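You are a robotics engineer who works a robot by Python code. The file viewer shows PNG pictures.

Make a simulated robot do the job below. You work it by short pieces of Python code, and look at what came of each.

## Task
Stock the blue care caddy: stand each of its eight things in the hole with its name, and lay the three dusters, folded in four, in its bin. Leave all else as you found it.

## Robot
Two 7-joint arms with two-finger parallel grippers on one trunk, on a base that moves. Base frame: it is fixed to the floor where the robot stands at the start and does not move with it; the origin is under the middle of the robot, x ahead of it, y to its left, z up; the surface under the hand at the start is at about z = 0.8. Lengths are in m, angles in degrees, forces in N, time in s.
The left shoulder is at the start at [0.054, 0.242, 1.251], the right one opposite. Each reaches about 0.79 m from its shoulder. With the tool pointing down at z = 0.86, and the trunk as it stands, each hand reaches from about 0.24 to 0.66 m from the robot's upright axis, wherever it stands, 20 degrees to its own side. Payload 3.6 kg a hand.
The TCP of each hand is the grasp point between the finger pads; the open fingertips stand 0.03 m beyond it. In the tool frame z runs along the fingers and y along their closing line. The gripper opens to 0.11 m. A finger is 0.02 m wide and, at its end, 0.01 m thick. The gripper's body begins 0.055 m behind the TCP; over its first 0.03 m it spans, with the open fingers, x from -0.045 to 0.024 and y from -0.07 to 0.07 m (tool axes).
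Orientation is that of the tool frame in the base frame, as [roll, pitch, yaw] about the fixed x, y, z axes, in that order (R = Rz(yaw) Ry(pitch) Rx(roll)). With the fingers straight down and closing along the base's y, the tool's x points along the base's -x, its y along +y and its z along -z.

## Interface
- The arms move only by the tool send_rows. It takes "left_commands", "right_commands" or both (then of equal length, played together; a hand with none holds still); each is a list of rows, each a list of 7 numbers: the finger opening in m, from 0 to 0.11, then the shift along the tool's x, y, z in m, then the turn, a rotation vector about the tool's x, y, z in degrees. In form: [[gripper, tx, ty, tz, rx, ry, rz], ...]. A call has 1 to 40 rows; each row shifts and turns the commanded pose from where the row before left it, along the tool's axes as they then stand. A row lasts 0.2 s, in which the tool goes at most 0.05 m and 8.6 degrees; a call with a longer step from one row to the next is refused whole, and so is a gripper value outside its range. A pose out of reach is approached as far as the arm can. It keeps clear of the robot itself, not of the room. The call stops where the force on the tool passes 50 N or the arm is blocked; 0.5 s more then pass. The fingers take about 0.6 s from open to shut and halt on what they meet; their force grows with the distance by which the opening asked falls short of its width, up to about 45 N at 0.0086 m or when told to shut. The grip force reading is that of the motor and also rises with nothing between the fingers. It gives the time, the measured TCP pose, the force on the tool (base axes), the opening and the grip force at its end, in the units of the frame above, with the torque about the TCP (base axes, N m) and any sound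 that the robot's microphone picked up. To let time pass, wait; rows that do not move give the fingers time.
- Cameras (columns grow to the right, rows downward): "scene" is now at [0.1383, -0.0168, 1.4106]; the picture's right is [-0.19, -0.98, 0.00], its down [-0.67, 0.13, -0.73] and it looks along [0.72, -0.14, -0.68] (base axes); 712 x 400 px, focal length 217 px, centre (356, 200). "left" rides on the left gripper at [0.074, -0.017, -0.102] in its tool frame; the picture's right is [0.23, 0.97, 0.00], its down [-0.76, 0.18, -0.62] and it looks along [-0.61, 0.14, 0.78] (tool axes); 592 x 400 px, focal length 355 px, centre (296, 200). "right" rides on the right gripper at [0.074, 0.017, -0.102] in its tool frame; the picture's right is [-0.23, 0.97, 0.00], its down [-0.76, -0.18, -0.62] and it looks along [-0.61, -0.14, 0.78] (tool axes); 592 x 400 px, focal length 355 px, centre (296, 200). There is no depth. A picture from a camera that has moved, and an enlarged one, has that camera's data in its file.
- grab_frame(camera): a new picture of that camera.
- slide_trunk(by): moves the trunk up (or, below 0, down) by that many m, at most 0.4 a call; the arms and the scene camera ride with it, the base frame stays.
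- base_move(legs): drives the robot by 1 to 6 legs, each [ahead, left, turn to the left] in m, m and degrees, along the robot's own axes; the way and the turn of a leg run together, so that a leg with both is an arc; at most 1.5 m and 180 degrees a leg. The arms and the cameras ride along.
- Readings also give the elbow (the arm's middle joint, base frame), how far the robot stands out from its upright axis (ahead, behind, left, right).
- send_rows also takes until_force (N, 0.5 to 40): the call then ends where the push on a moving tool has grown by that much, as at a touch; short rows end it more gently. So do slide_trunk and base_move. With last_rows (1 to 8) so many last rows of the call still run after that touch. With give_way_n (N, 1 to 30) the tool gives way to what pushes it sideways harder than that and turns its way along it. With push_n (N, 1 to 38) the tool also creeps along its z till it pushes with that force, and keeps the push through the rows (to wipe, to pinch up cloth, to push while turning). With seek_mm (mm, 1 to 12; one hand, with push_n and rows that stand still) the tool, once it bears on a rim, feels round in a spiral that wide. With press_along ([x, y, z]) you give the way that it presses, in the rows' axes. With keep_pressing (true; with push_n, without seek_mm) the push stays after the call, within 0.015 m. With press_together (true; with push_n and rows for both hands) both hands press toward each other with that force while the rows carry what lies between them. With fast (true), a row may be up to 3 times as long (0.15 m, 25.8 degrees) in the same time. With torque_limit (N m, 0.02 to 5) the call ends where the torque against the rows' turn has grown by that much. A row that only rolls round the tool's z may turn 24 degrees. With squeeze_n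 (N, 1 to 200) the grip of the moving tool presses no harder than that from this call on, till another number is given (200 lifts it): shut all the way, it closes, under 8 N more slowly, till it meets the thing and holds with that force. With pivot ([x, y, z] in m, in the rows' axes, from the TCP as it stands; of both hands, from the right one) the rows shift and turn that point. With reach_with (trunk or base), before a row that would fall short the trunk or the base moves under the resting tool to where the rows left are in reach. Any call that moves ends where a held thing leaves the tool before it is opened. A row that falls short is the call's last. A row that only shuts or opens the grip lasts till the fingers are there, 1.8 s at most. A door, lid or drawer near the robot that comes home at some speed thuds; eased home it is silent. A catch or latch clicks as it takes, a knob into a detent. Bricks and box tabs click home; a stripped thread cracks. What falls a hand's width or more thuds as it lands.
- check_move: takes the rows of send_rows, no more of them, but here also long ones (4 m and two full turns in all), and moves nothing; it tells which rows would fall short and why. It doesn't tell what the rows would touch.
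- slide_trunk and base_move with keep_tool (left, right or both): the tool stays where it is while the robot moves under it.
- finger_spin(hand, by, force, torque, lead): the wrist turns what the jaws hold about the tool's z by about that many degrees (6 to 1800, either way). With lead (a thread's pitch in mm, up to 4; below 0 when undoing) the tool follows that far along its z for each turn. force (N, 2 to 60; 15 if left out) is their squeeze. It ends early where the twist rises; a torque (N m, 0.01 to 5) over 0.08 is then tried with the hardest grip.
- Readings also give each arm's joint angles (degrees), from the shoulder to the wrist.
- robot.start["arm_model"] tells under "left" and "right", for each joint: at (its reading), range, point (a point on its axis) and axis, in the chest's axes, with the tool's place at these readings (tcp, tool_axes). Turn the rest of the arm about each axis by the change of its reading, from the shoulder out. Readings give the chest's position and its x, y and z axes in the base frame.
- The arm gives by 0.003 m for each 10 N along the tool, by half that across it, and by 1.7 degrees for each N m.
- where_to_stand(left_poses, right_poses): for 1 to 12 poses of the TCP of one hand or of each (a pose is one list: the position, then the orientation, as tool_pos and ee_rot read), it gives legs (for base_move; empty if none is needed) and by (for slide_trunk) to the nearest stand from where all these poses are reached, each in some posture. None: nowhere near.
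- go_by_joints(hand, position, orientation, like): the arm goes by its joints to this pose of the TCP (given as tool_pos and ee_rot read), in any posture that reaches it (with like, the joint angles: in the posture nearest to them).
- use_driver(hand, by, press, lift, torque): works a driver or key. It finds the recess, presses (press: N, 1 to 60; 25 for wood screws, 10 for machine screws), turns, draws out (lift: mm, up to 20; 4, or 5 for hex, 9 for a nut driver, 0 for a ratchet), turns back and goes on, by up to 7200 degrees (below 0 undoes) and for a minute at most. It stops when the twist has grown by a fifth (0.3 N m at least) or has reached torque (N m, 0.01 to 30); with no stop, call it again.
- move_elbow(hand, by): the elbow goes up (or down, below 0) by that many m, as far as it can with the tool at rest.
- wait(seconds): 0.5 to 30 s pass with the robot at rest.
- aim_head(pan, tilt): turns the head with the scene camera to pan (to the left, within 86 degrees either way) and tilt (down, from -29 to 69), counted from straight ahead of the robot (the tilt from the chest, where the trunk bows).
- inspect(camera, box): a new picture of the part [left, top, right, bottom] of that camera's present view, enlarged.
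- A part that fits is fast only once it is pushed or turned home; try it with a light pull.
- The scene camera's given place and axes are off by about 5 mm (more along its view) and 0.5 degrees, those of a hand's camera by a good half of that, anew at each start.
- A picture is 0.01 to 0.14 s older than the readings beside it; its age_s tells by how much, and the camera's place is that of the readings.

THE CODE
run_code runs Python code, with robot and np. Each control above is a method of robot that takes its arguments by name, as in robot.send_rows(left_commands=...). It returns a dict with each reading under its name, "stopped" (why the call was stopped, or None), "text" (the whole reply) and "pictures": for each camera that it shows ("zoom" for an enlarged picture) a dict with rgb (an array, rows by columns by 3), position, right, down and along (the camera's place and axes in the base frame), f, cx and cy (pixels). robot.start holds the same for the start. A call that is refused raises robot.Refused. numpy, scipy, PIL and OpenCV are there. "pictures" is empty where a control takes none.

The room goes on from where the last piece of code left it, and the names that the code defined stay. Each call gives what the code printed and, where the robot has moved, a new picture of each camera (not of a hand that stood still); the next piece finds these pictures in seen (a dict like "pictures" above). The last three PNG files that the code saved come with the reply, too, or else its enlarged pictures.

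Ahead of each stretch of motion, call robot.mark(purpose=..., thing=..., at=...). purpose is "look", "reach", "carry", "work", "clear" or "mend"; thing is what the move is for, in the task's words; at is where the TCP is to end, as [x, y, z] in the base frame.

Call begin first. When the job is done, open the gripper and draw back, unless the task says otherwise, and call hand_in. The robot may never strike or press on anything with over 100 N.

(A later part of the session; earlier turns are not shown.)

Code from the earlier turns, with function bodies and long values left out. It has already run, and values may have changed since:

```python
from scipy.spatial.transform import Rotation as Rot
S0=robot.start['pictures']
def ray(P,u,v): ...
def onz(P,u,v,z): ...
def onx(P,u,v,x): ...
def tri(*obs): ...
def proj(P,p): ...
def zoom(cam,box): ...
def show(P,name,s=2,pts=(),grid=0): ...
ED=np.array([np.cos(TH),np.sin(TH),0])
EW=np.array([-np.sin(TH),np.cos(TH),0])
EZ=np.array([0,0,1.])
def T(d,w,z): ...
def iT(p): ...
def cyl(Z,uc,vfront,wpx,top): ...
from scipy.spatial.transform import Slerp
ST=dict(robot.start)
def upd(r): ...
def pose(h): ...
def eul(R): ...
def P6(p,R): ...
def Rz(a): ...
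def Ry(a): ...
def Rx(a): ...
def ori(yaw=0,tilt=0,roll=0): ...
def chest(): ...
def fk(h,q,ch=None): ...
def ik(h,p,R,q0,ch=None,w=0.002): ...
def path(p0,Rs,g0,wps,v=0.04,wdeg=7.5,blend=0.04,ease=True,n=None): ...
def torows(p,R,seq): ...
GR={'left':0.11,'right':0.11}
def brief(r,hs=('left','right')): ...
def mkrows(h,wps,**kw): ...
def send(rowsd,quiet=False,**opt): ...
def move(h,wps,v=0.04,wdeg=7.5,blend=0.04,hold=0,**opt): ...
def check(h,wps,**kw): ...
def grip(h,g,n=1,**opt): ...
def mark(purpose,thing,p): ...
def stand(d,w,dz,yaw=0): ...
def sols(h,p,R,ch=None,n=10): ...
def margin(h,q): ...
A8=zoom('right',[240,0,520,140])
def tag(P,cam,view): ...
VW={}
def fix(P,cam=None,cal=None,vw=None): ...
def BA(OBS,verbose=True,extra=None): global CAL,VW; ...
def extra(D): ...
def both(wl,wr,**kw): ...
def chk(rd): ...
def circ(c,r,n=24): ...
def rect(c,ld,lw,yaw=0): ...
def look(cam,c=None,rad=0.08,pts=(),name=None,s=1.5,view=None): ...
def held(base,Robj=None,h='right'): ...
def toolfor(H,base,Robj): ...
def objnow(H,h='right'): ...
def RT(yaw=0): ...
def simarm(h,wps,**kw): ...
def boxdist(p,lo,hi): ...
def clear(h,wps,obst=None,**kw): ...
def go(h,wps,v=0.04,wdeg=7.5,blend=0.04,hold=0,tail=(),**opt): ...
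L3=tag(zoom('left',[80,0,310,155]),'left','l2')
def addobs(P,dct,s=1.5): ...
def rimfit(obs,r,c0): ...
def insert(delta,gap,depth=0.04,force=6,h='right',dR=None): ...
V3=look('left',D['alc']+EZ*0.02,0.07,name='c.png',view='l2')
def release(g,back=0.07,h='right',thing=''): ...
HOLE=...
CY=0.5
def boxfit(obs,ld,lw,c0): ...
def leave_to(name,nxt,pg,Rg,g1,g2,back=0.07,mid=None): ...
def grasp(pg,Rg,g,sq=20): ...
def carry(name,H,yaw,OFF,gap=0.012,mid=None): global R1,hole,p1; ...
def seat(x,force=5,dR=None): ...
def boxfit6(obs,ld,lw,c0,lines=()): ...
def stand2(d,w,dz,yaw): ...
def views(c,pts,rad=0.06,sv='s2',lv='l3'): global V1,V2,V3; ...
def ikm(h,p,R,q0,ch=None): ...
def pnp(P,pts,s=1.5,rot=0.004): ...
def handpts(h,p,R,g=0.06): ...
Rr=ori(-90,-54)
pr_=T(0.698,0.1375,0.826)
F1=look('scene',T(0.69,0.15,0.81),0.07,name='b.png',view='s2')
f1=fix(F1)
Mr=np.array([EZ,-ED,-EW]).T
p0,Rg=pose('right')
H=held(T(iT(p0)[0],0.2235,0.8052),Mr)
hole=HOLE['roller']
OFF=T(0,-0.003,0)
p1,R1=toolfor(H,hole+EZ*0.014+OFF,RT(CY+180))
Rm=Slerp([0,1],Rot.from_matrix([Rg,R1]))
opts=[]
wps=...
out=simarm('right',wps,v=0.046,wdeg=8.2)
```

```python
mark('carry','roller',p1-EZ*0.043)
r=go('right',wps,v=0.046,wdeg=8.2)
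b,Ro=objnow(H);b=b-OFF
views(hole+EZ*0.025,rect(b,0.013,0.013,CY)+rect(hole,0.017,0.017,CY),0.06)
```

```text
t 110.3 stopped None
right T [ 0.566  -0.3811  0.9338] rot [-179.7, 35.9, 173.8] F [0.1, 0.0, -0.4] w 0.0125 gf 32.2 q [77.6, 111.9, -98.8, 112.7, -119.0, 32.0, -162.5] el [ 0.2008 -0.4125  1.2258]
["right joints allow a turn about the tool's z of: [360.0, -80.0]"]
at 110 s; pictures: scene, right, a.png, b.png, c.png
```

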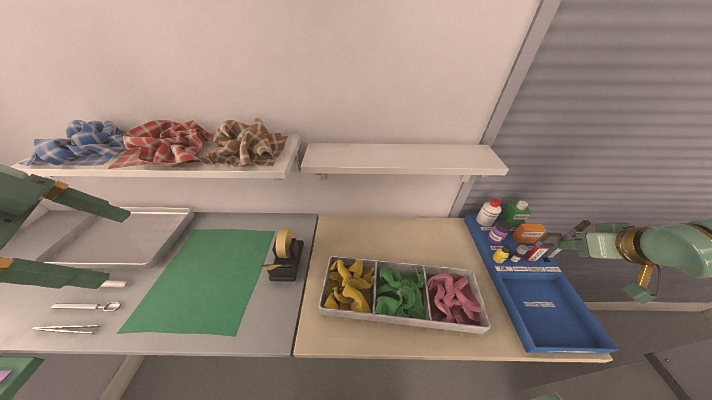

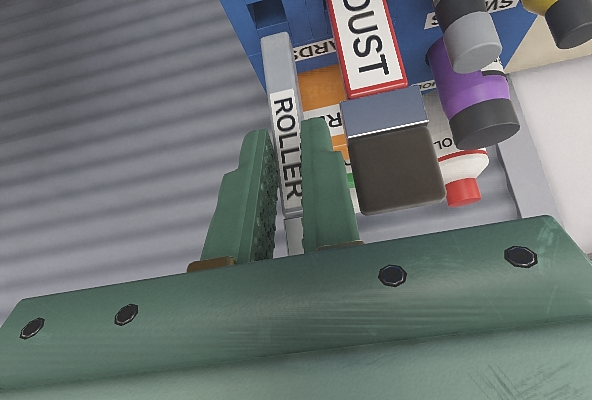

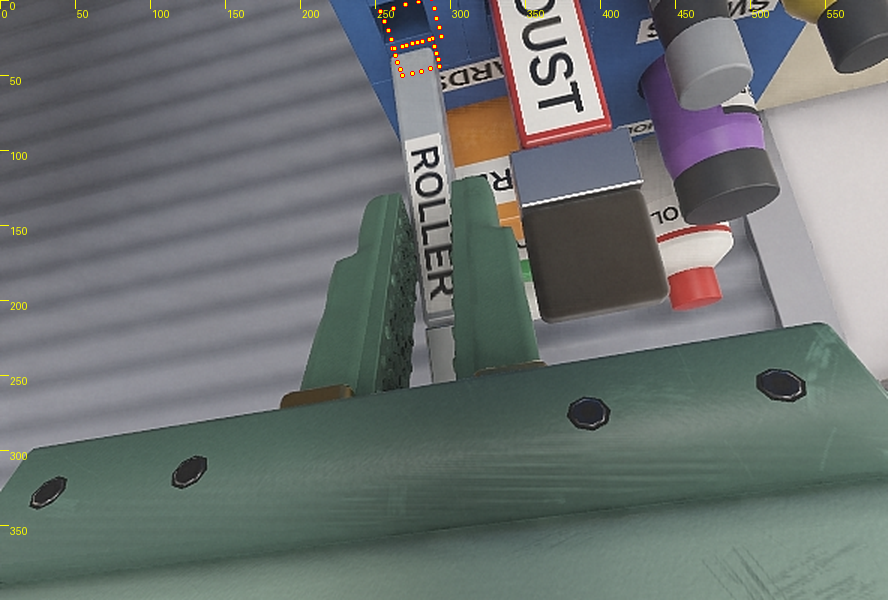

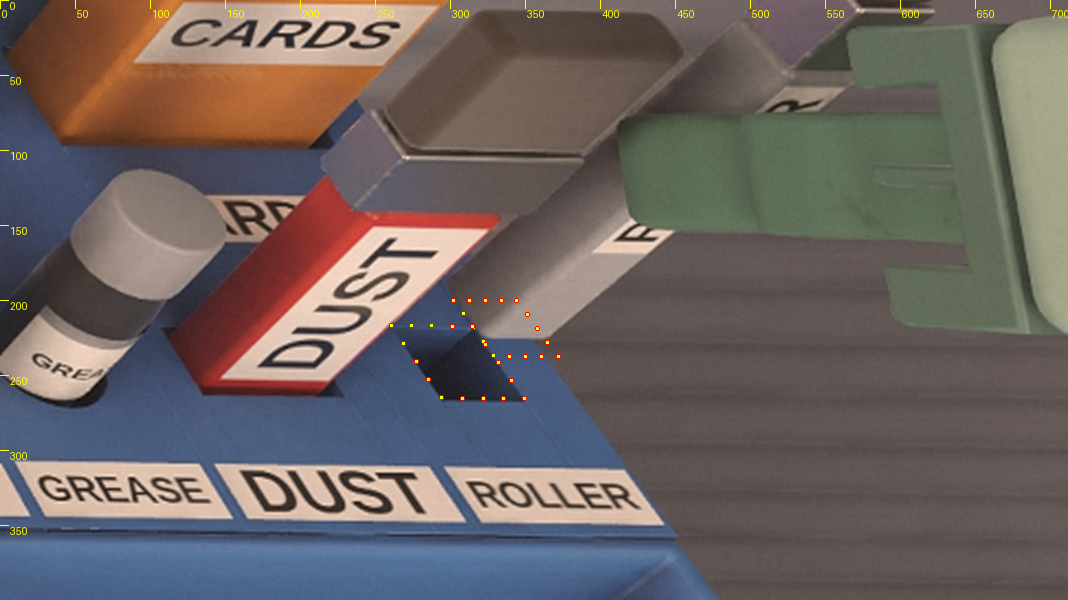

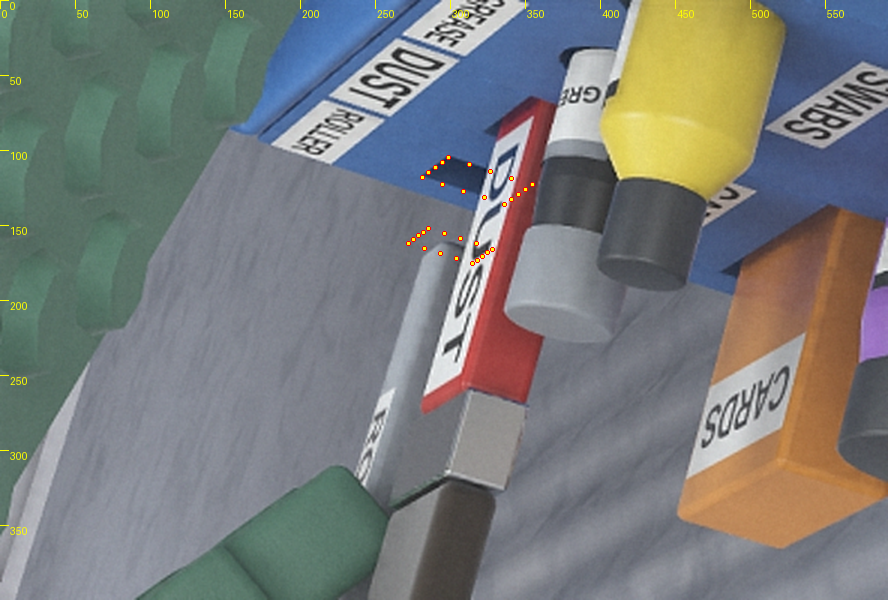

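```python
x,M=boxfit6([(V2,{'nl':(482,335),'nr':(545,336),'fl':(445,279)}),(V3,{'nl':(441,240),'nr':(423,255)})],0.013,0.013,b,lines=[(V2,'nr',(672,230)),(V2,'fl',(615,145)),(V3,'nr',(360,478))])
print(iT(hole),iT(b))
if np.linalg.norm((hole-x)[:2])<0.007: sank=seat(x,force=4)
G1=look('scene',T(0.5,0.15,0.82),0.085,name='a.png',view='s2');G2=look('scene',T(0.495,0.03,0.82),0.085,name='b.png',view='s2');G3=look('scene',T(0.48,-0.095,0.82),0.085,name='c.png',view='s2')
```

```text
foot [ 0.5891 -0.3762  0.8503] yaw,pitch,roll [ 1.83 -0.24  3.17] size [0.0121 0.0126] [ 1.3  0.1 -0.9  0.4  0.3  2.9  1.5  2.4  1.9  0.1  1.9 -2.9  1.8 -1.3
 -0.5  0.7 -0.   1.6]
[ 0.5878 -0.3783  0.833 ] [ 0.5863 -0.3781  0.848 ]
t 113.1 stopped stopped in row 9 (right hand): the force on the tool changed by as much as was asked; the commanded pose now lies on the row's line, as far along as the tool got
right T [ 0.565  -0.3835  0.8872] rot [-179.7, 36.0, 173.8] F [-0.7, -0.1, 1.5] w 0.0125 gf 32.4 q [78.1, 107.2, -107.3, 108.3, -126.7, 23.7, -151.8] el [ 0.2221 -0.4141  1.2129]
["right joints allow a turn about the tool's z of: [360.0, -70.0]", "stopped in row 9 (right hand): the force on the tool changed by as much as was asked; the commanded pose now lies on the row's line, as far along as the tool got"]
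sank below rim 0.0293
at 113 s; pictures: scene, right, a.png, b.png, c.png
```

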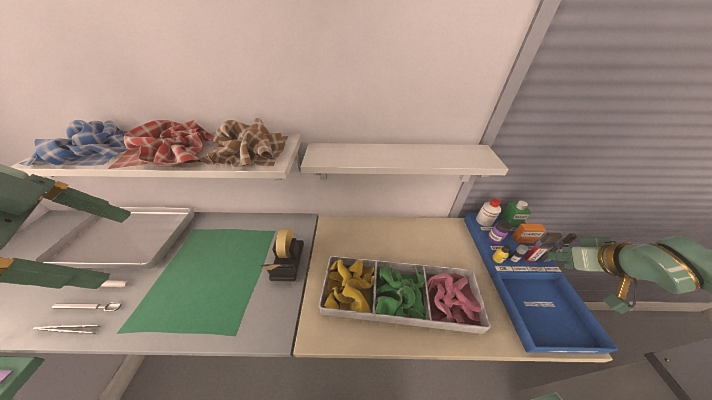

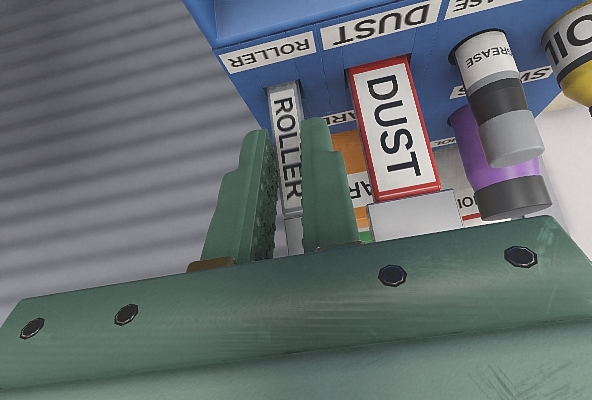

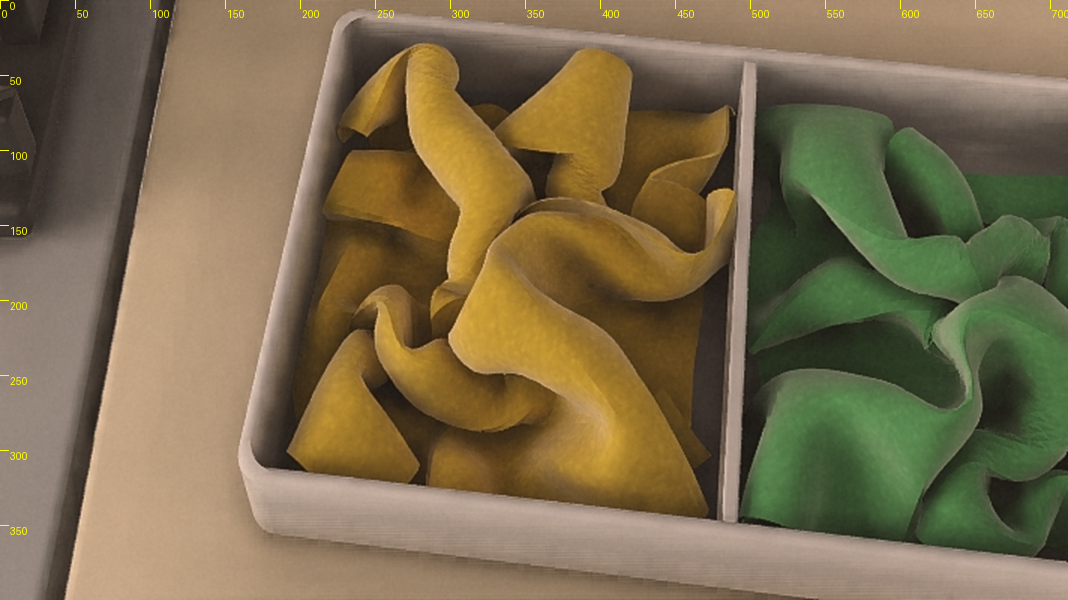

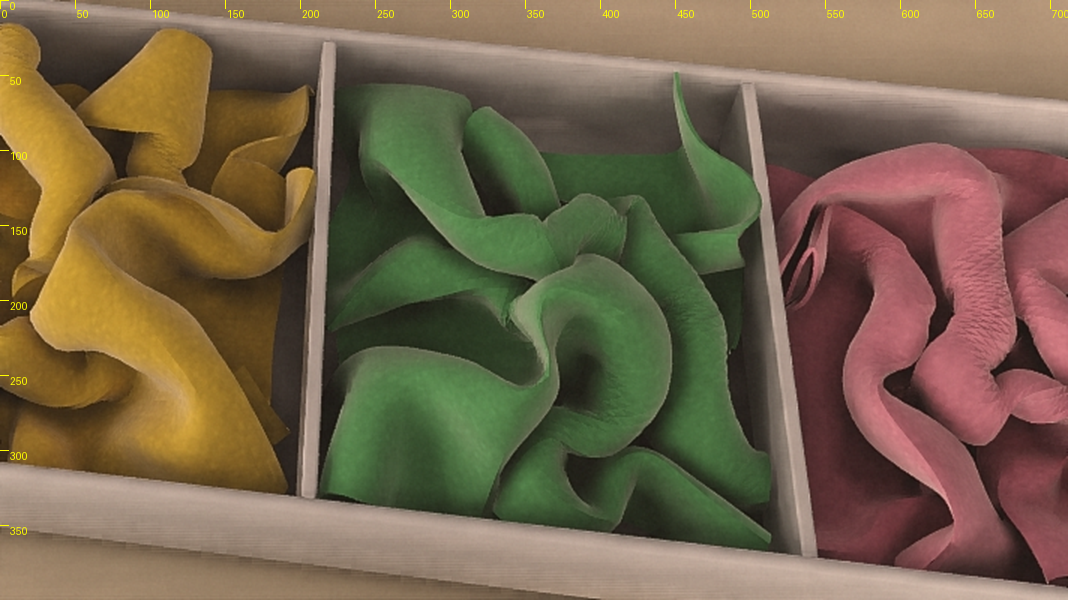

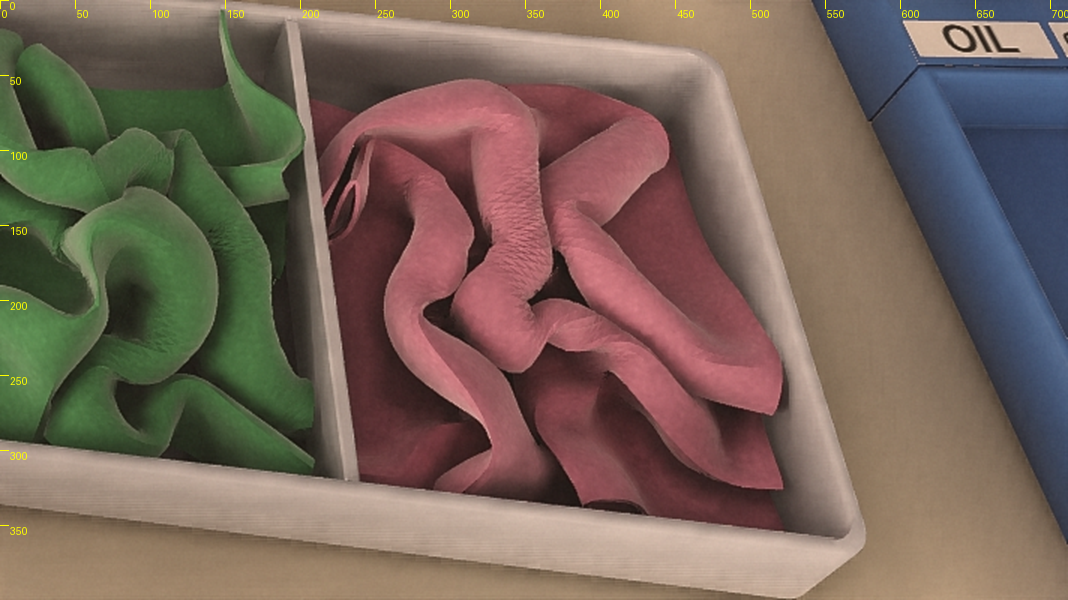

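```python
TL={'corner':(T(0.55,-0.02,0.86),ori(0,0)),'hang':(T(0.47,0.10,1.2),ori(-90,0)),'hold':(T(0.36,0.15,1.05),ori(-90,25)),'far':(T(0.58,0.15,0.9),ori(-90,25)),'down':(T(0.40,0.15,0.83),ori(-90,25)),'trayY':(T(0.69,0.16,0.84),ori(0,35)),'trayP':(T(0.66,-0.1,0.84),ori(-20,35))}
TR={'push0':(T(0.39,0.03,0.84),ori(0,25)),'push1':(T(0.6,0.03,0.84),ori(0,25)),'airB':(T(0.47,0.03,0.97),ori(-90,-85)),'hold':(T(0.36,-0.1,1.05),ori(-90,-10)),'far':(T(0.58,-0.1,0.9),ori(-90,-10)),'down':(T(0.40,-0.1,0.83),ori(-90,-10)),'fold2':(T(0.46,0.15,0.83),ori(0,0)),'bin1':(T(0.47,-0.25,0.84),ori(0,0)),'bin2':(T(0.47,-0.38,0.95),ori(0,0)),'bin3':(T(0.41,-0.315,0.84),ori(-90,0)),'trayP':(T(0.66,-0.1,0.84),ori(0,35))}
for st in [(0.08,0.0,-0.05,0),(0.03,0.0,-0.05,0),(0.05,0.0,-0.1,0)]:
    ch=stand2(*st);print(st)
    for h,TT,q0 in(('left',TL,np.array([105,40,-100,100,150,-80,40.])),('right',TR,np.array([100,55,-110,110,-130,70,-90.]))):
        for k,(p,R) in TT.items():
            q,e=ikm(h,p,R,q0,ch);print('  ',h,k,round(e,3),np.round(q),round(margin(h,q)),iT(fk(h,q,ch)[2][3]).round(2))
print(iT(tri((fix(G2),677/1.5,72/1.5),(fix(L3),466/1.5,468/1.5),(fix(A8),242,44))[0]))
```

```text
(0.08, 0.0, -0.05, 0)
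   left corner 0.0 [  98.    0. -121.   78.  117.  -71.   96.] 23 [0.46 0.22 1.19]
   left hang 0.0 [ 132.   30.  -95.  108.  160. -114.   25.] 4 [0.38 0.37 1.36]
   left hold 0.023 [ 133.   59. -123.  144.  127.  -61.   -1.] 0 [0.31 0.5  1.29]
   left far 0.0 [ 86.  43. -97.  95. 116. -67. -26.] 48 [0.39 0.44 1.15]
   left down 0.0 [  75.   56. -109.  127.   76.  -53.    0.] 17 [0.33 0.49 1.12]
   left trayY 0.0 [  80.   30. -101.   84.   56.  -64.   94.] 46 [0.42 0.37 1.11]
   left trayP 0.0 [  83.   -7. -112.   60.   66.  -56.   86.] 16 [0.44 0.18 1.11]
   right push0 0.0 [  95.   -9. -127.  116. -157.   92.  -68.] 7 [ 0.45 -0.17  1.17]
   right push1 0.0 [  92.   -0. -119.   80. -140.   71. -102.] 23 [ 0.46 -0.21  1.16]
   right airB 0.0 [ 43.  36. -63. 110. -69.  34. -83.] 34 [ 0.31 -0.4   0.99]
   right hold 0.002 [ 109.   40.  -92.  144. -109.   91.  -13.] 0 [ 0.4  -0.42  1.25]
   right far 0.0 [  90.   30. -100.   92. -116.   80.  -50.] 47 [ 0.43 -0.37  1.16]
   right down 0.0 [  75.   38. -105.  125. -145.   80.  -20.] 19 [ 0.39 -0.41  1.09]
   right fold2 0.0 [  83.  -18. -109.   68. -122.   84. -115.] 5 [ 0.43 -0.12  1.12]
   right bin1 0.0 [  97.   52. -124.  117. -127.   71. -129.] 23 [ 0.36 -0.47  1.18]
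   right bin2 0.0 [ 112.   78. -118.  119. -121.   91. -166.] 6 [ 0.24 -0.54  1.21]
   right bin3 0.0 [  87.   71. -116.  127. -137.   76.  -49.] 17 [ 0.27 -0.53  1.17]
   right trayP 0.0 [  93.   18. -123.   88. -154.   61.  -98.] 10 [ 0.45 -0.32  1.16]
(0.03, 0.0, -0.05, 0)
   left corner 0.0 [  96.   -3. -120.   63.  123.  -74.   84.] 20 [0.41 0.2  1.18]
   left hang 0.0 [ 129.   27.  -95.   97.  158. -117.   20.] 6 [0.35 0.36 1.35]
   left hold 0.0 [104.  62. -91. 140. 123. -78.   8.] 4 [0.27 0.51 1.22]
   left far 0.0 [ 85.  37. -94.  80. 122. -71. -33.] 42 [0.36 0.41 1.14]
   left down 0.0 [  78.   52. -107.  118.   87.  -52.  -10.] 26 [0.3  0.47 1.12]
   left trayY 0.0 [  83.   23. -106.   68.   63.  -54.   84.] 41 [0.39 0.34 1.12]
   left trayP 0.0 [  84.  -16. -120.   37.   83.  -44.   66.] 7 [0.38 0.13 1.12]
   right push0 0.0 [  95.   -5. -125.  110. -154.   86.  -75.] 10 [ 0.41 -0.19  1.17]
   right push1 0.0 [  90.   -3. -117.   66. -133.   67. -114.] 20 [ 0.4  -0.2   1.14]
   right airB 0.0 [ 46.  31. -60.  99. -67.  43. -88.] 45 [ 0.28 -0.38  0.99]
   right hold 0.0 [ 108.   41.  -92.  135. -110.   93.  -24.] 9 [ 0.35 -0.42  1.24]
   right far 0.0 [  90.   24.  -99.   77. -112.   82.  -61.] 47 [ 0.39 -0.34  1.15]
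   right down 0.0 [  78.   37. -103.  116. -137.   77.  -28.] 27 [ 0.35 -0.4   1.1 ]
   right fold2 0.0 [  81.  -20. -107.   54. -120.   85. -128.] 3 [ 0.37 -0.11  1.11]
   right bin1 0.0 [  96.   47. -121.  106. -120.   70. -138.] 26 [ 0.33 -0.45  1.18]
   right bin2 0.0 [ 113.   69. -120.  108. -115.   87. -168.] 4 [ 0.23 -0.52  1.22]
   right bin3 0.0 [  89.   66. -114.  117. -131.   76.  -54.] 27 [ 0.25 -0.51  1.16]
   right trayP 0.0 [  91.   15. -120.   74. -145.   55. -108.] 19 [ 0.4  -0.3   1.15]
(0.05, 0.0, -0.1, 0)
   left corner 0.0 [ 107.    1. -119.   78.  125.  -75.   93.] 24 [0.44 0.22 1.17]
   left hang 0.01 [ 139.   29.  -94.  101.  164. -118.   23.] 0 [0.36 0.37 1.33]
   left hold 0.002 [115.  64. -87. 144. 135. -82.  14.] 0 [0.29 0.51 1.19]
   left far 0.0 [ 92.  43. -93.  93. 122. -75. -23.] 42 [0.38 0.43 1.11]
   left down 0.0 [  84.   58. -105.  130.   87.  -59.   -1.] 14 [0.31 0.49 1.09]
   left trayY 0.0 [  89.   30. -102.   85.   64.  -67.   91.] 45 [0.41 0.37 1.09]
   left trayP 0.0 [  92.   -7. -111.   61.   74.  -58.   83.] 16 [0.43 0.18 1.1 ]
   right push0 0.0 [ 104.   -6. -121.  120. -150.   93.  -72.] 14 [ 0.44 -0.18  1.16]
   right push1 0.0 [ 100.    1. -116.   82. -135.   74. -108.] 24 [ 0.44 -0.22  1.14]
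   right airB 0.0 [ 53.  37. -63. 112. -70.  34. -72.] 32 [ 0.32 -0.41  0.96]
   right hold 0.0 [ 117.   41.  -86.  139. -101.   96.  -20.] 5 [ 0.38 -0.42  1.23]
   right far 0.0 [  97.   29.  -98.   90. -112.   86.  -55.] 49 [ 0.42 -0.37  1.13]
   right down 0.0 [  84.   39. -102.  128. -138.   84.  -23.] 16 [ 0.38 -0.42  1.07]
   right fold2 0.0 [  92.  -17. -106.   69. -118.   88. -118.] 6 [ 0.42 -0.13  1.1 ]
   right bin1 0.0 [ 105.   53. -120.  118. -122.   78. -136.] 26 [ 0.34 -0.48  1.15]
   right bin2 0.0 [ 121.   76. -116.  117. -119.  100. -172.] 0 [ 0.23 -0.54  1.17]
   right bin3 0.0 [  97.   73. -113.  129. -132.   84.  -55.] 15 [ 0.25 -0.53  1.13]
   right trayP 0.0 [ 101.   20. -120.   89. -147.   63. -105.] 17 [ 0.43 -0.32  1.14]
[ 0.5583 -0.0175  0.8375]
at 113 s; pictures: none, as the robot has not moved
```

```python
p,R=pose('right');GR['right']=0.022
wps=[(p-ED*0.05+EZ*0.02,R,0.022),(T(0.52,-0.2,0.97),ori(0,20),0.06)]
clear('right',wps);c=robot.check_move(right_commands=mkrows('right',wps))['text'];print(c)
print('machine foot',iT(onz(fix(S0['scene']),462,345,0)))
if 'every row' in c:
    mark('clear','roller',wps[-1][0]);grip('right',0.021,quiet=True);r=go('right',wps)
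    bx,by,bh=ST['robot x, y, heading'];dv=T(0.045,0.0,0)-np.array([bx,by,0]);turn=-7.0-bh
    loc=Rz(-(bh+turn/2))@dv;print(loc,turn)
    mark('reach','green duster',T(0.55,-0.018,0.85))
    r=upd(robot.base_move(legs=[[float(loc[0]),float(loc[1]),float(turn)]]));brief(r);print(r['robot x, y, heading'],iT(np.r_[r['robot x, y, heading'][:2],0]))
```

```text
8 rows {'shelf': (0.119, 'row', 7, 'pt', 4), 'tshelf': (0.431, 'row', 7, 'pt', 5), 'wall': (0.222, 'row', 7, 'pt', 2), 'tray': (0.091, 'row', 6, 'pt', 19), 'items': (0.063, 'row', 0, 'pt', 17), 'front': (0.006, 'row', 0, 'pt', 17), 'table': (0.067, 'row', 0, 'pt', 19), 'brush': (0.01, 'row', 0, 'pt', 17)} ikerr 0.0 minmargin 4 end q [  80.  100.  -86.  140. -139.   80. -144.]
every row is in reach
machine foot [ 0.4174 -0.6147  0.    ]
t 115.8 stopped None
right T [ 0.5207 -0.2003  0.9705] rot [-179.8, 20.0, 172.7] F [0.0, 0.0, 0.3] w 0.0597 gf 0.1 q [74.7, 99.5, -81.5, 140.3, -139.0, 79.7, -142.7] el [ 0.268  -0.4104  1.213 ]
["right joints allow a turn about the tool's z of: [320.0, -30.0]"]
[-0.07046486 -0.11297898  0.        ] -12.4
t 117.6 stopped None
left T [0.4355 0.2963 1.1192] rot [-180.0, 30.0, 98.6] F [-0.6, 0.5, 0.0] w 0.1099 gf 0.1 q [104.0, 83.1, -80.0, 122.2, 144.1, -93.5, -5.6] el [0.1787 0.5479 1.213 ]
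right T [ 0.3815 -0.4042  0.9702] rot [-179.9, 20.1, 160.2] F [-0.1, 0.0, 0.3] w 0.0597 gf 0.0 q [74.7, 99.6, -81.7, 140.3, -139.0, 79.3, -142.7] el [ 0.0892 -0.5545  1.2131]
[0.0433, -0.0071, -7.2] [ 0.0438 -0.0018  0.    ]
at 118 s; pictures: scene, right, left
```

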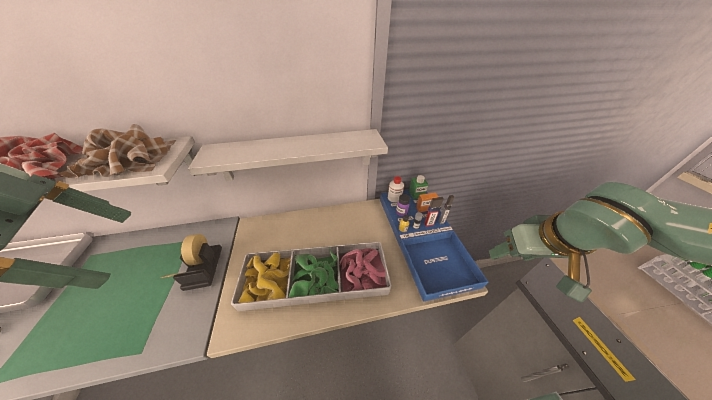

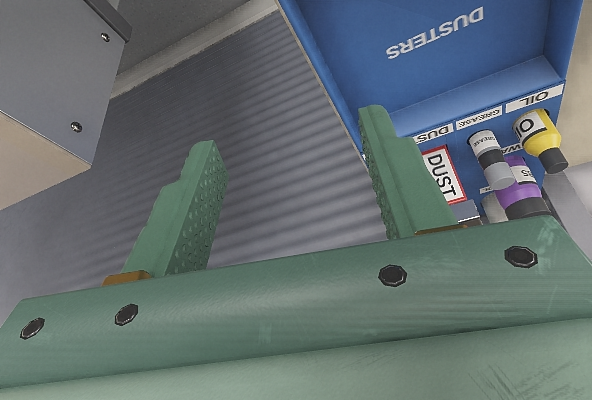

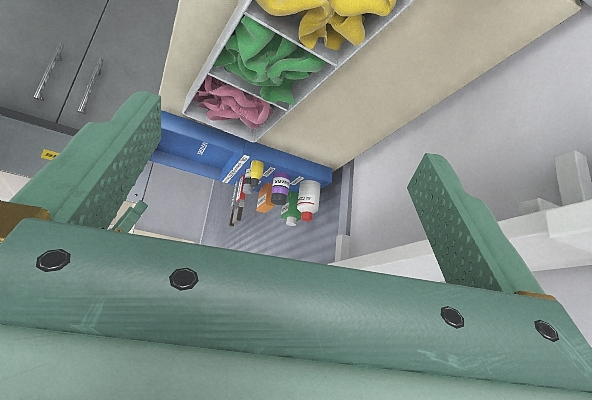

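```python
VW['l4']=VW['l2'].copy()
K0=look('scene',T(0.65,-0.32,0.87),0.12,name='a.png',view='s3')
K1=look('scene',T(0.495,0.03,0.82),0.085,name='b.png',view='s3');K2=look('left',T(0.5,0.03,0.82),0.085,name='c.png',view='l4')
```

```text
at 118 s; pictures: a.png, b.png, c.png
```

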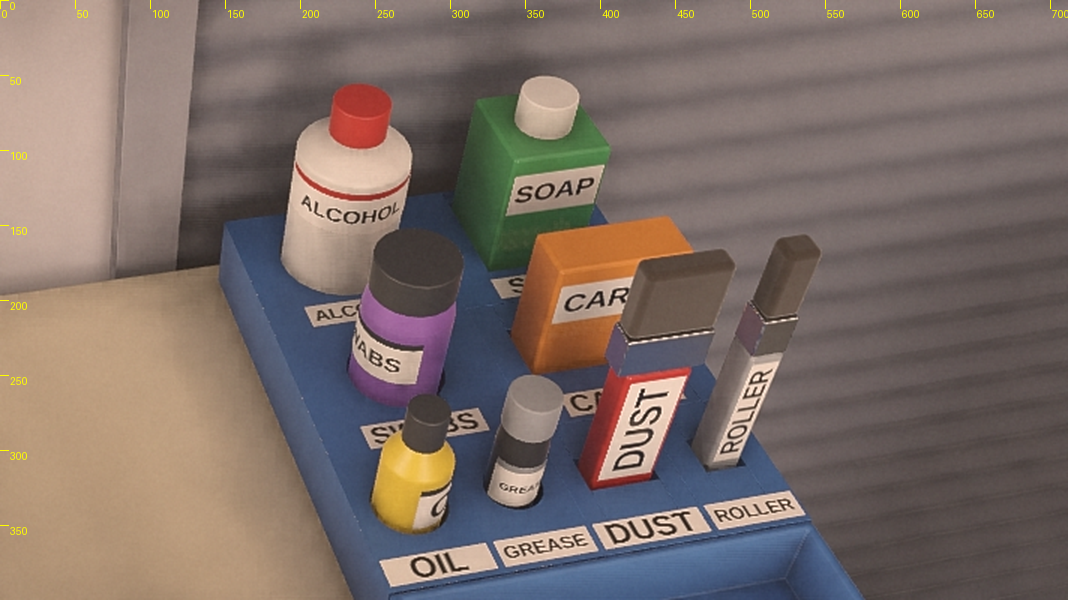

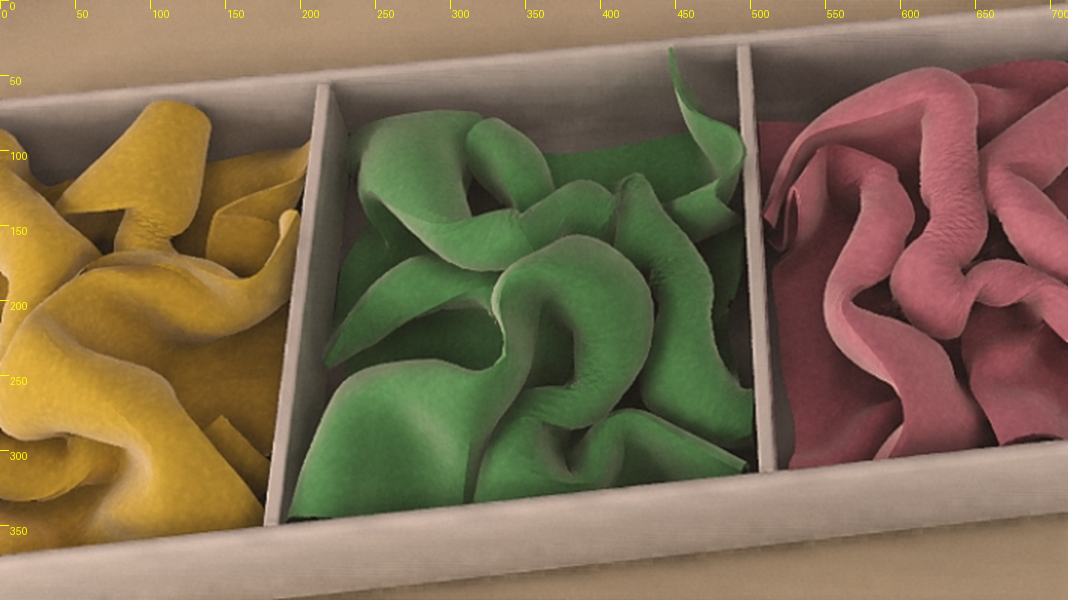

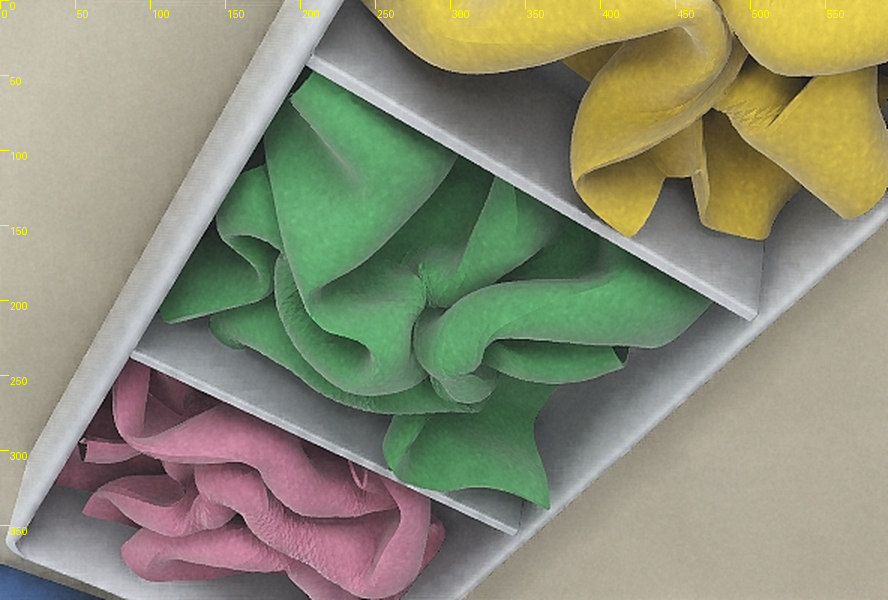

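```python
def t2(*obs,s=1.5):
    x,e=tri(*[(fix(P),u/s,v/s) for P,u,v in obs]);print(iT(x),e);return x
t2((K1,743,46),(K2,515,533));t2((K1,322,85),(K2,752,319))
t2((K1,670,48),(K2,548,508));t2((K1,700,108),(K2,470,489));t2((K1,745,152),(K2,415,487));t2((K1,683,125),(K2,537,425))
Rg=ori(-5,8);pg=T(0.546,-0.02,0.848)
wl=[(pg+EZ*0.075-ED*0.01,Rg,0.04),(pg+EZ*0.04-ED*0.005,Rg,0.03)]
wr=[(T(0.40,-0.17,0.96),ori(20,25),0.11)]
rd=both(wl,wr,v=0.046,wdeg=8.2);chk(rd);clear('left',wl);clear('right',wr)
```

```text
[ 0.5579 -0.0384  0.8347] [0.0004, 0.0004]
[0.5683 0.0872 0.8358] [0.0001, 0.0001]
[ 0.5594 -0.0165  0.8376] [0.0004, 0.0004]
[ 0.5356 -0.0227  0.8379] [0.0012, 0.0012]
[ 0.5205 -0.034   0.8359] [0.0004, 0.0004]
[ 0.5517 -0.0172  0.8078] [0.0, 0.0]
right hand would fall short: row 3, 4, 5, 6, 8 (row 3: joint 4 at its end (1 is at the shoulder); short by 0.018 m and 2.0 degrees; the last pose is in reach with the trunk moved by 0.05 m; with reach_with the robot looks for a place from which the rows are in reach)
12 rows {'shelf': (0.096, 'row', 11, 'pt', 20), 'tshelf': (0.099, 'row', 1, 'pt', 4), 'wall': (0.182, 'row', 11, 'pt', 4), 'tray': (0.012, 'row', 11, 'pt', 18), 'items': (0.171, 'row', 11, 'pt', 0), 'front': (0.165, 'row', 11, 'pt', 0), 'table': (0.059, 'row', 11, 'pt', 18), 'brush': (0.237, 'row', 11, 'pt', 0)} ikerr 0.0 minmargin 16 end q [  93.    6. -107.   81.  104.  -83.   98.]
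7 rows {'shelf': (0.227, 'row', 6, 'pt', 0), 'tshelf': (0.449, 'row', 6, 'pt', 4), 'wall': (0.328, 'row', 6, 'pt', 0), 'tray': (0.087, 'row', 6, 'pt', 18), 'items': (0.212, 'row', 5, 'pt', 16), 'front': (0.158, 'row', 5, 'pt', 16), 'table': (0.131, 'row', 6, 'pt', 18), 'brush': (0.167, 'row', 3, 'pt', 16)} ikerr 0.019 minmargin 0 end q [ 133.   33. -147.  144. -147.   54.  -92.]
at 118 s; pictures: scene
```

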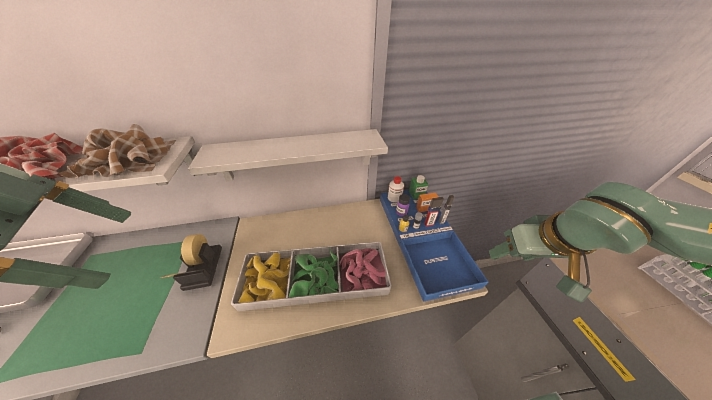

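```python
Rg=ori(5,0);pg=T(0.544,-0.0205,0.848)
wl=[(pg+EZ*0.085-ED*0.01,Rg,0.03),(pg+EZ*0.035,Rg,0.02)]
mark('reach','green duster',pg)
r=go('left',wl,v=0.046,wdeg=8.2)
p,R=pose('left');fp=[p+R@np.array([x,y,0.03]) for x in(-0.01,0.01) for y in(-0.01,0.01)]
kp=[T(0.5594,-0.0165,0.8376),T(0.5356,-0.0227,0.8379),T(0.5579,-0.0384,0.8347),T(0.5683,0.0872,0.8358)]
B1=look('left',None,pts=kp+fp,name='a.png');B2=look('scene',pg,0.07,pts=kp+fp,name='b.png',view='s3')
```

```text
t 120.7 stopped None
left T [ 0.5446 -0.0198  0.8829] rot [179.7, 0.1, 177.9] F [-0.3, 0.5, -0.4] w 0.0201 gf 0.1 q [92.2, 2.6, -107.0, 71.6, 114.9, -85.7, 99.9] el [0.4236 0.2274 1.163 ]
["left joints allow a turn about the tool's z of: [280.0, -90.0]"]
at 121 s; pictures: scene, left, a.png, b.png
```

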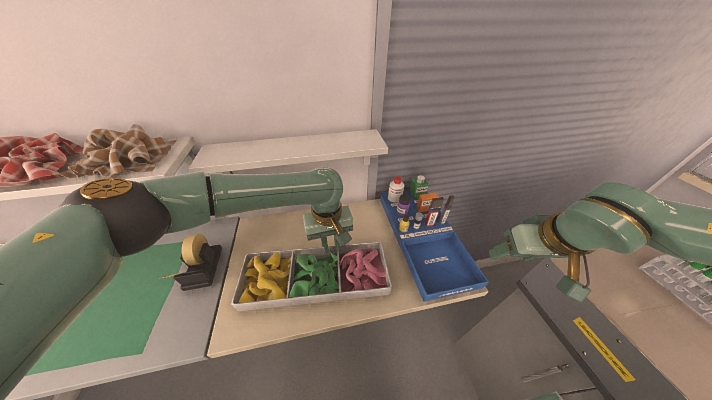

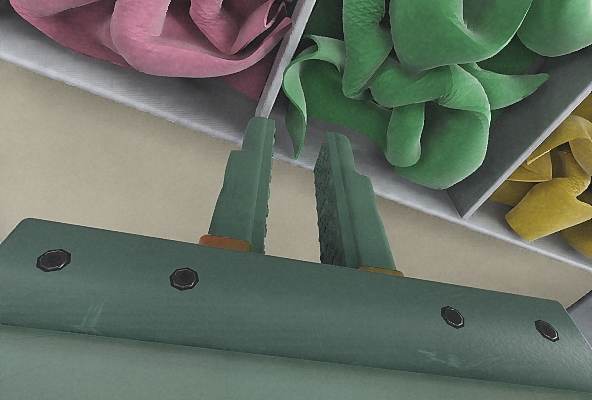

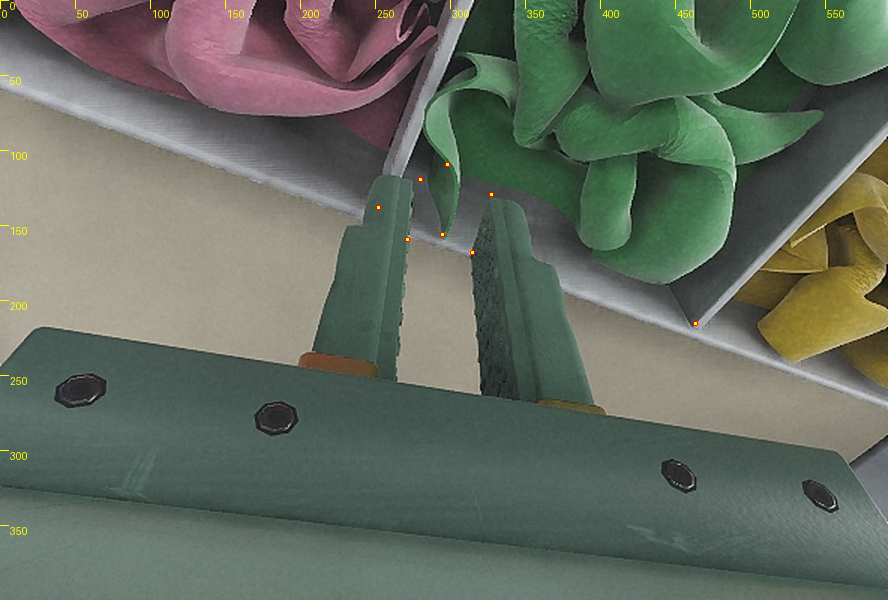

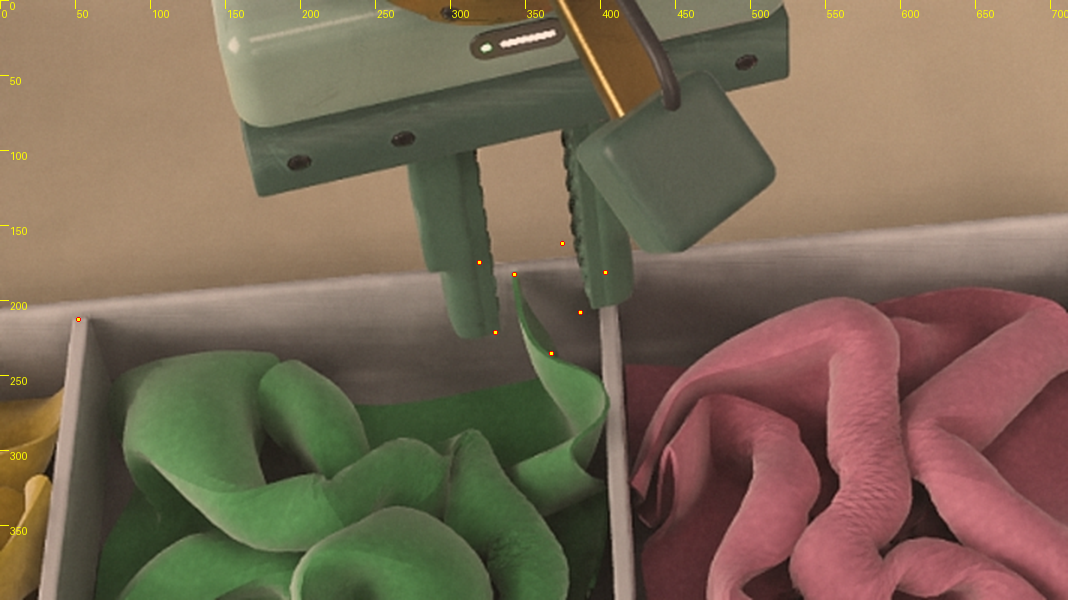

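```python
p,R=pose('left');pg=T(0.5455,-0.016,0.850)
rows=torows(p,R,[(pg+EZ*0.022,Rg,0.016),(pg+EZ*0.011,Rg,0.016),(pg,Rg,0.016)])
r=send({'left':rows},until_force=5)
B1=look('left',None,name='a.png')
if not r['stopped']: r=grip('left',0.0,squeeze_n=200)
B2=look('left',None,name='b.png')
```

```text
t 122.2 stopped stopped in row 3 (left hand): the force on the tool changed by as much as was asked; the commanded pose now lies on the row's line, as far along as the tool got
left T [ 0.545  -0.0161  0.8666] rot [-179.7, -0.1, 177.9] F [-0.9, 1.4, 2.1] w 0.0158 gf 0.1 q [90.1, 3.0, -107.1, 70.6, 112.9, -84.0, 98.3] el [0.4212 0.2289 1.1512]
["left joints allow a turn about the tool's z of: [270.0, -90.0]", "stopped in row 3 (left hand): the force on the tool changed by as much as was asked; the commanded pose now lies on the row's line, as far along as the tool got"]
at 122 s; pictures: scene, left, a.png, b.png
```

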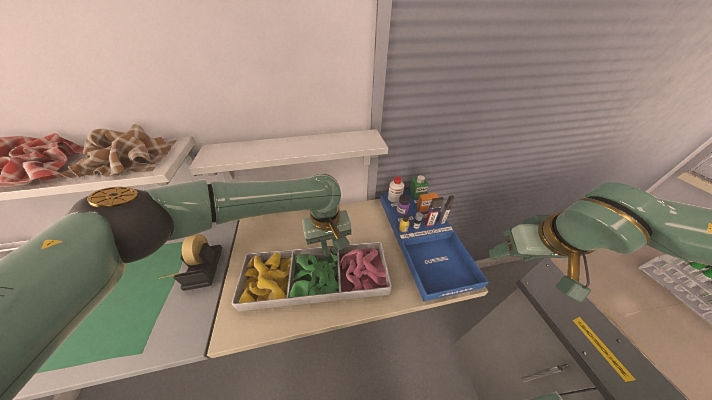

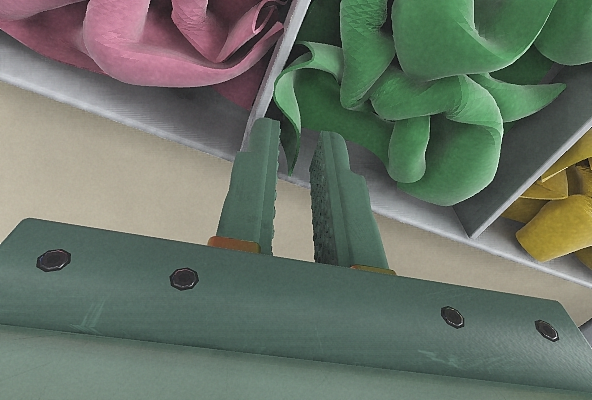

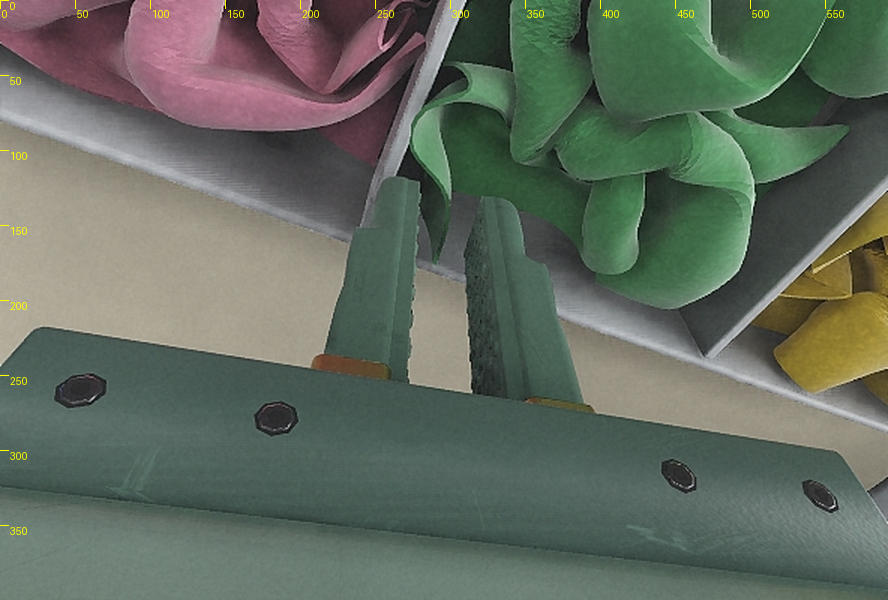

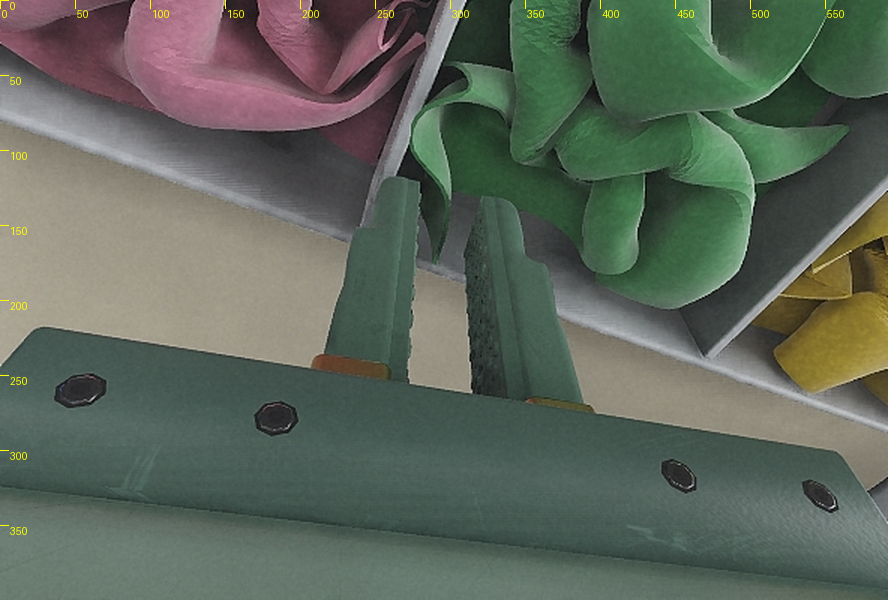

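```python
p,R=pose('left');Rg=ori(2,0);pg=T(0.5455,-0.0128,0.850)
mark('reach','green duster',pg)
rows=torows(p,R,[(T(0.5455,-0.0128,0.8668),Rg,0.0158),(pg+EZ*0.008,Rg,0.0158),(pg,Rg,0.0158)])
r=send({'left':rows},until_force=5)
B1=look('left',None,name='a.png')
if not r['stopped']: r=grip('left',0.0,squeeze_n=200)
B2=look('left',None,name='b.png')
```

```text
t 123.6 stopped None
left T [ 0.5456 -0.0133  0.8499] rot [179.8, -0.1, 175.2] F [-0.3, 0.5, -0.2] w 0.0158 gf 0.0 q [88.0, 2.6, -107.3, 69.0, 111.1, -83.4, 94.8] el [0.4195 0.2267 1.1401]
["left joints allow a turn about the tool's z of: [270.0, -100.0]"]
t 124.0 stopped None
left T [ 0.546  -0.0134  0.8494] rot [179.7, -0.2, 175.2] F [-0.4, 0.8, -0.1] w 0.0017 gf 45.0 q [88.0, 2.5, -107.3, 68.7, 111.2, -83.4, 94.6] el [0.4195 0.2267 1.1401]
["left joints allow a turn about the tool's z of: [270.0, -100.0]"]
at 124 s; pictures: scene, left, a.png, b.png
```

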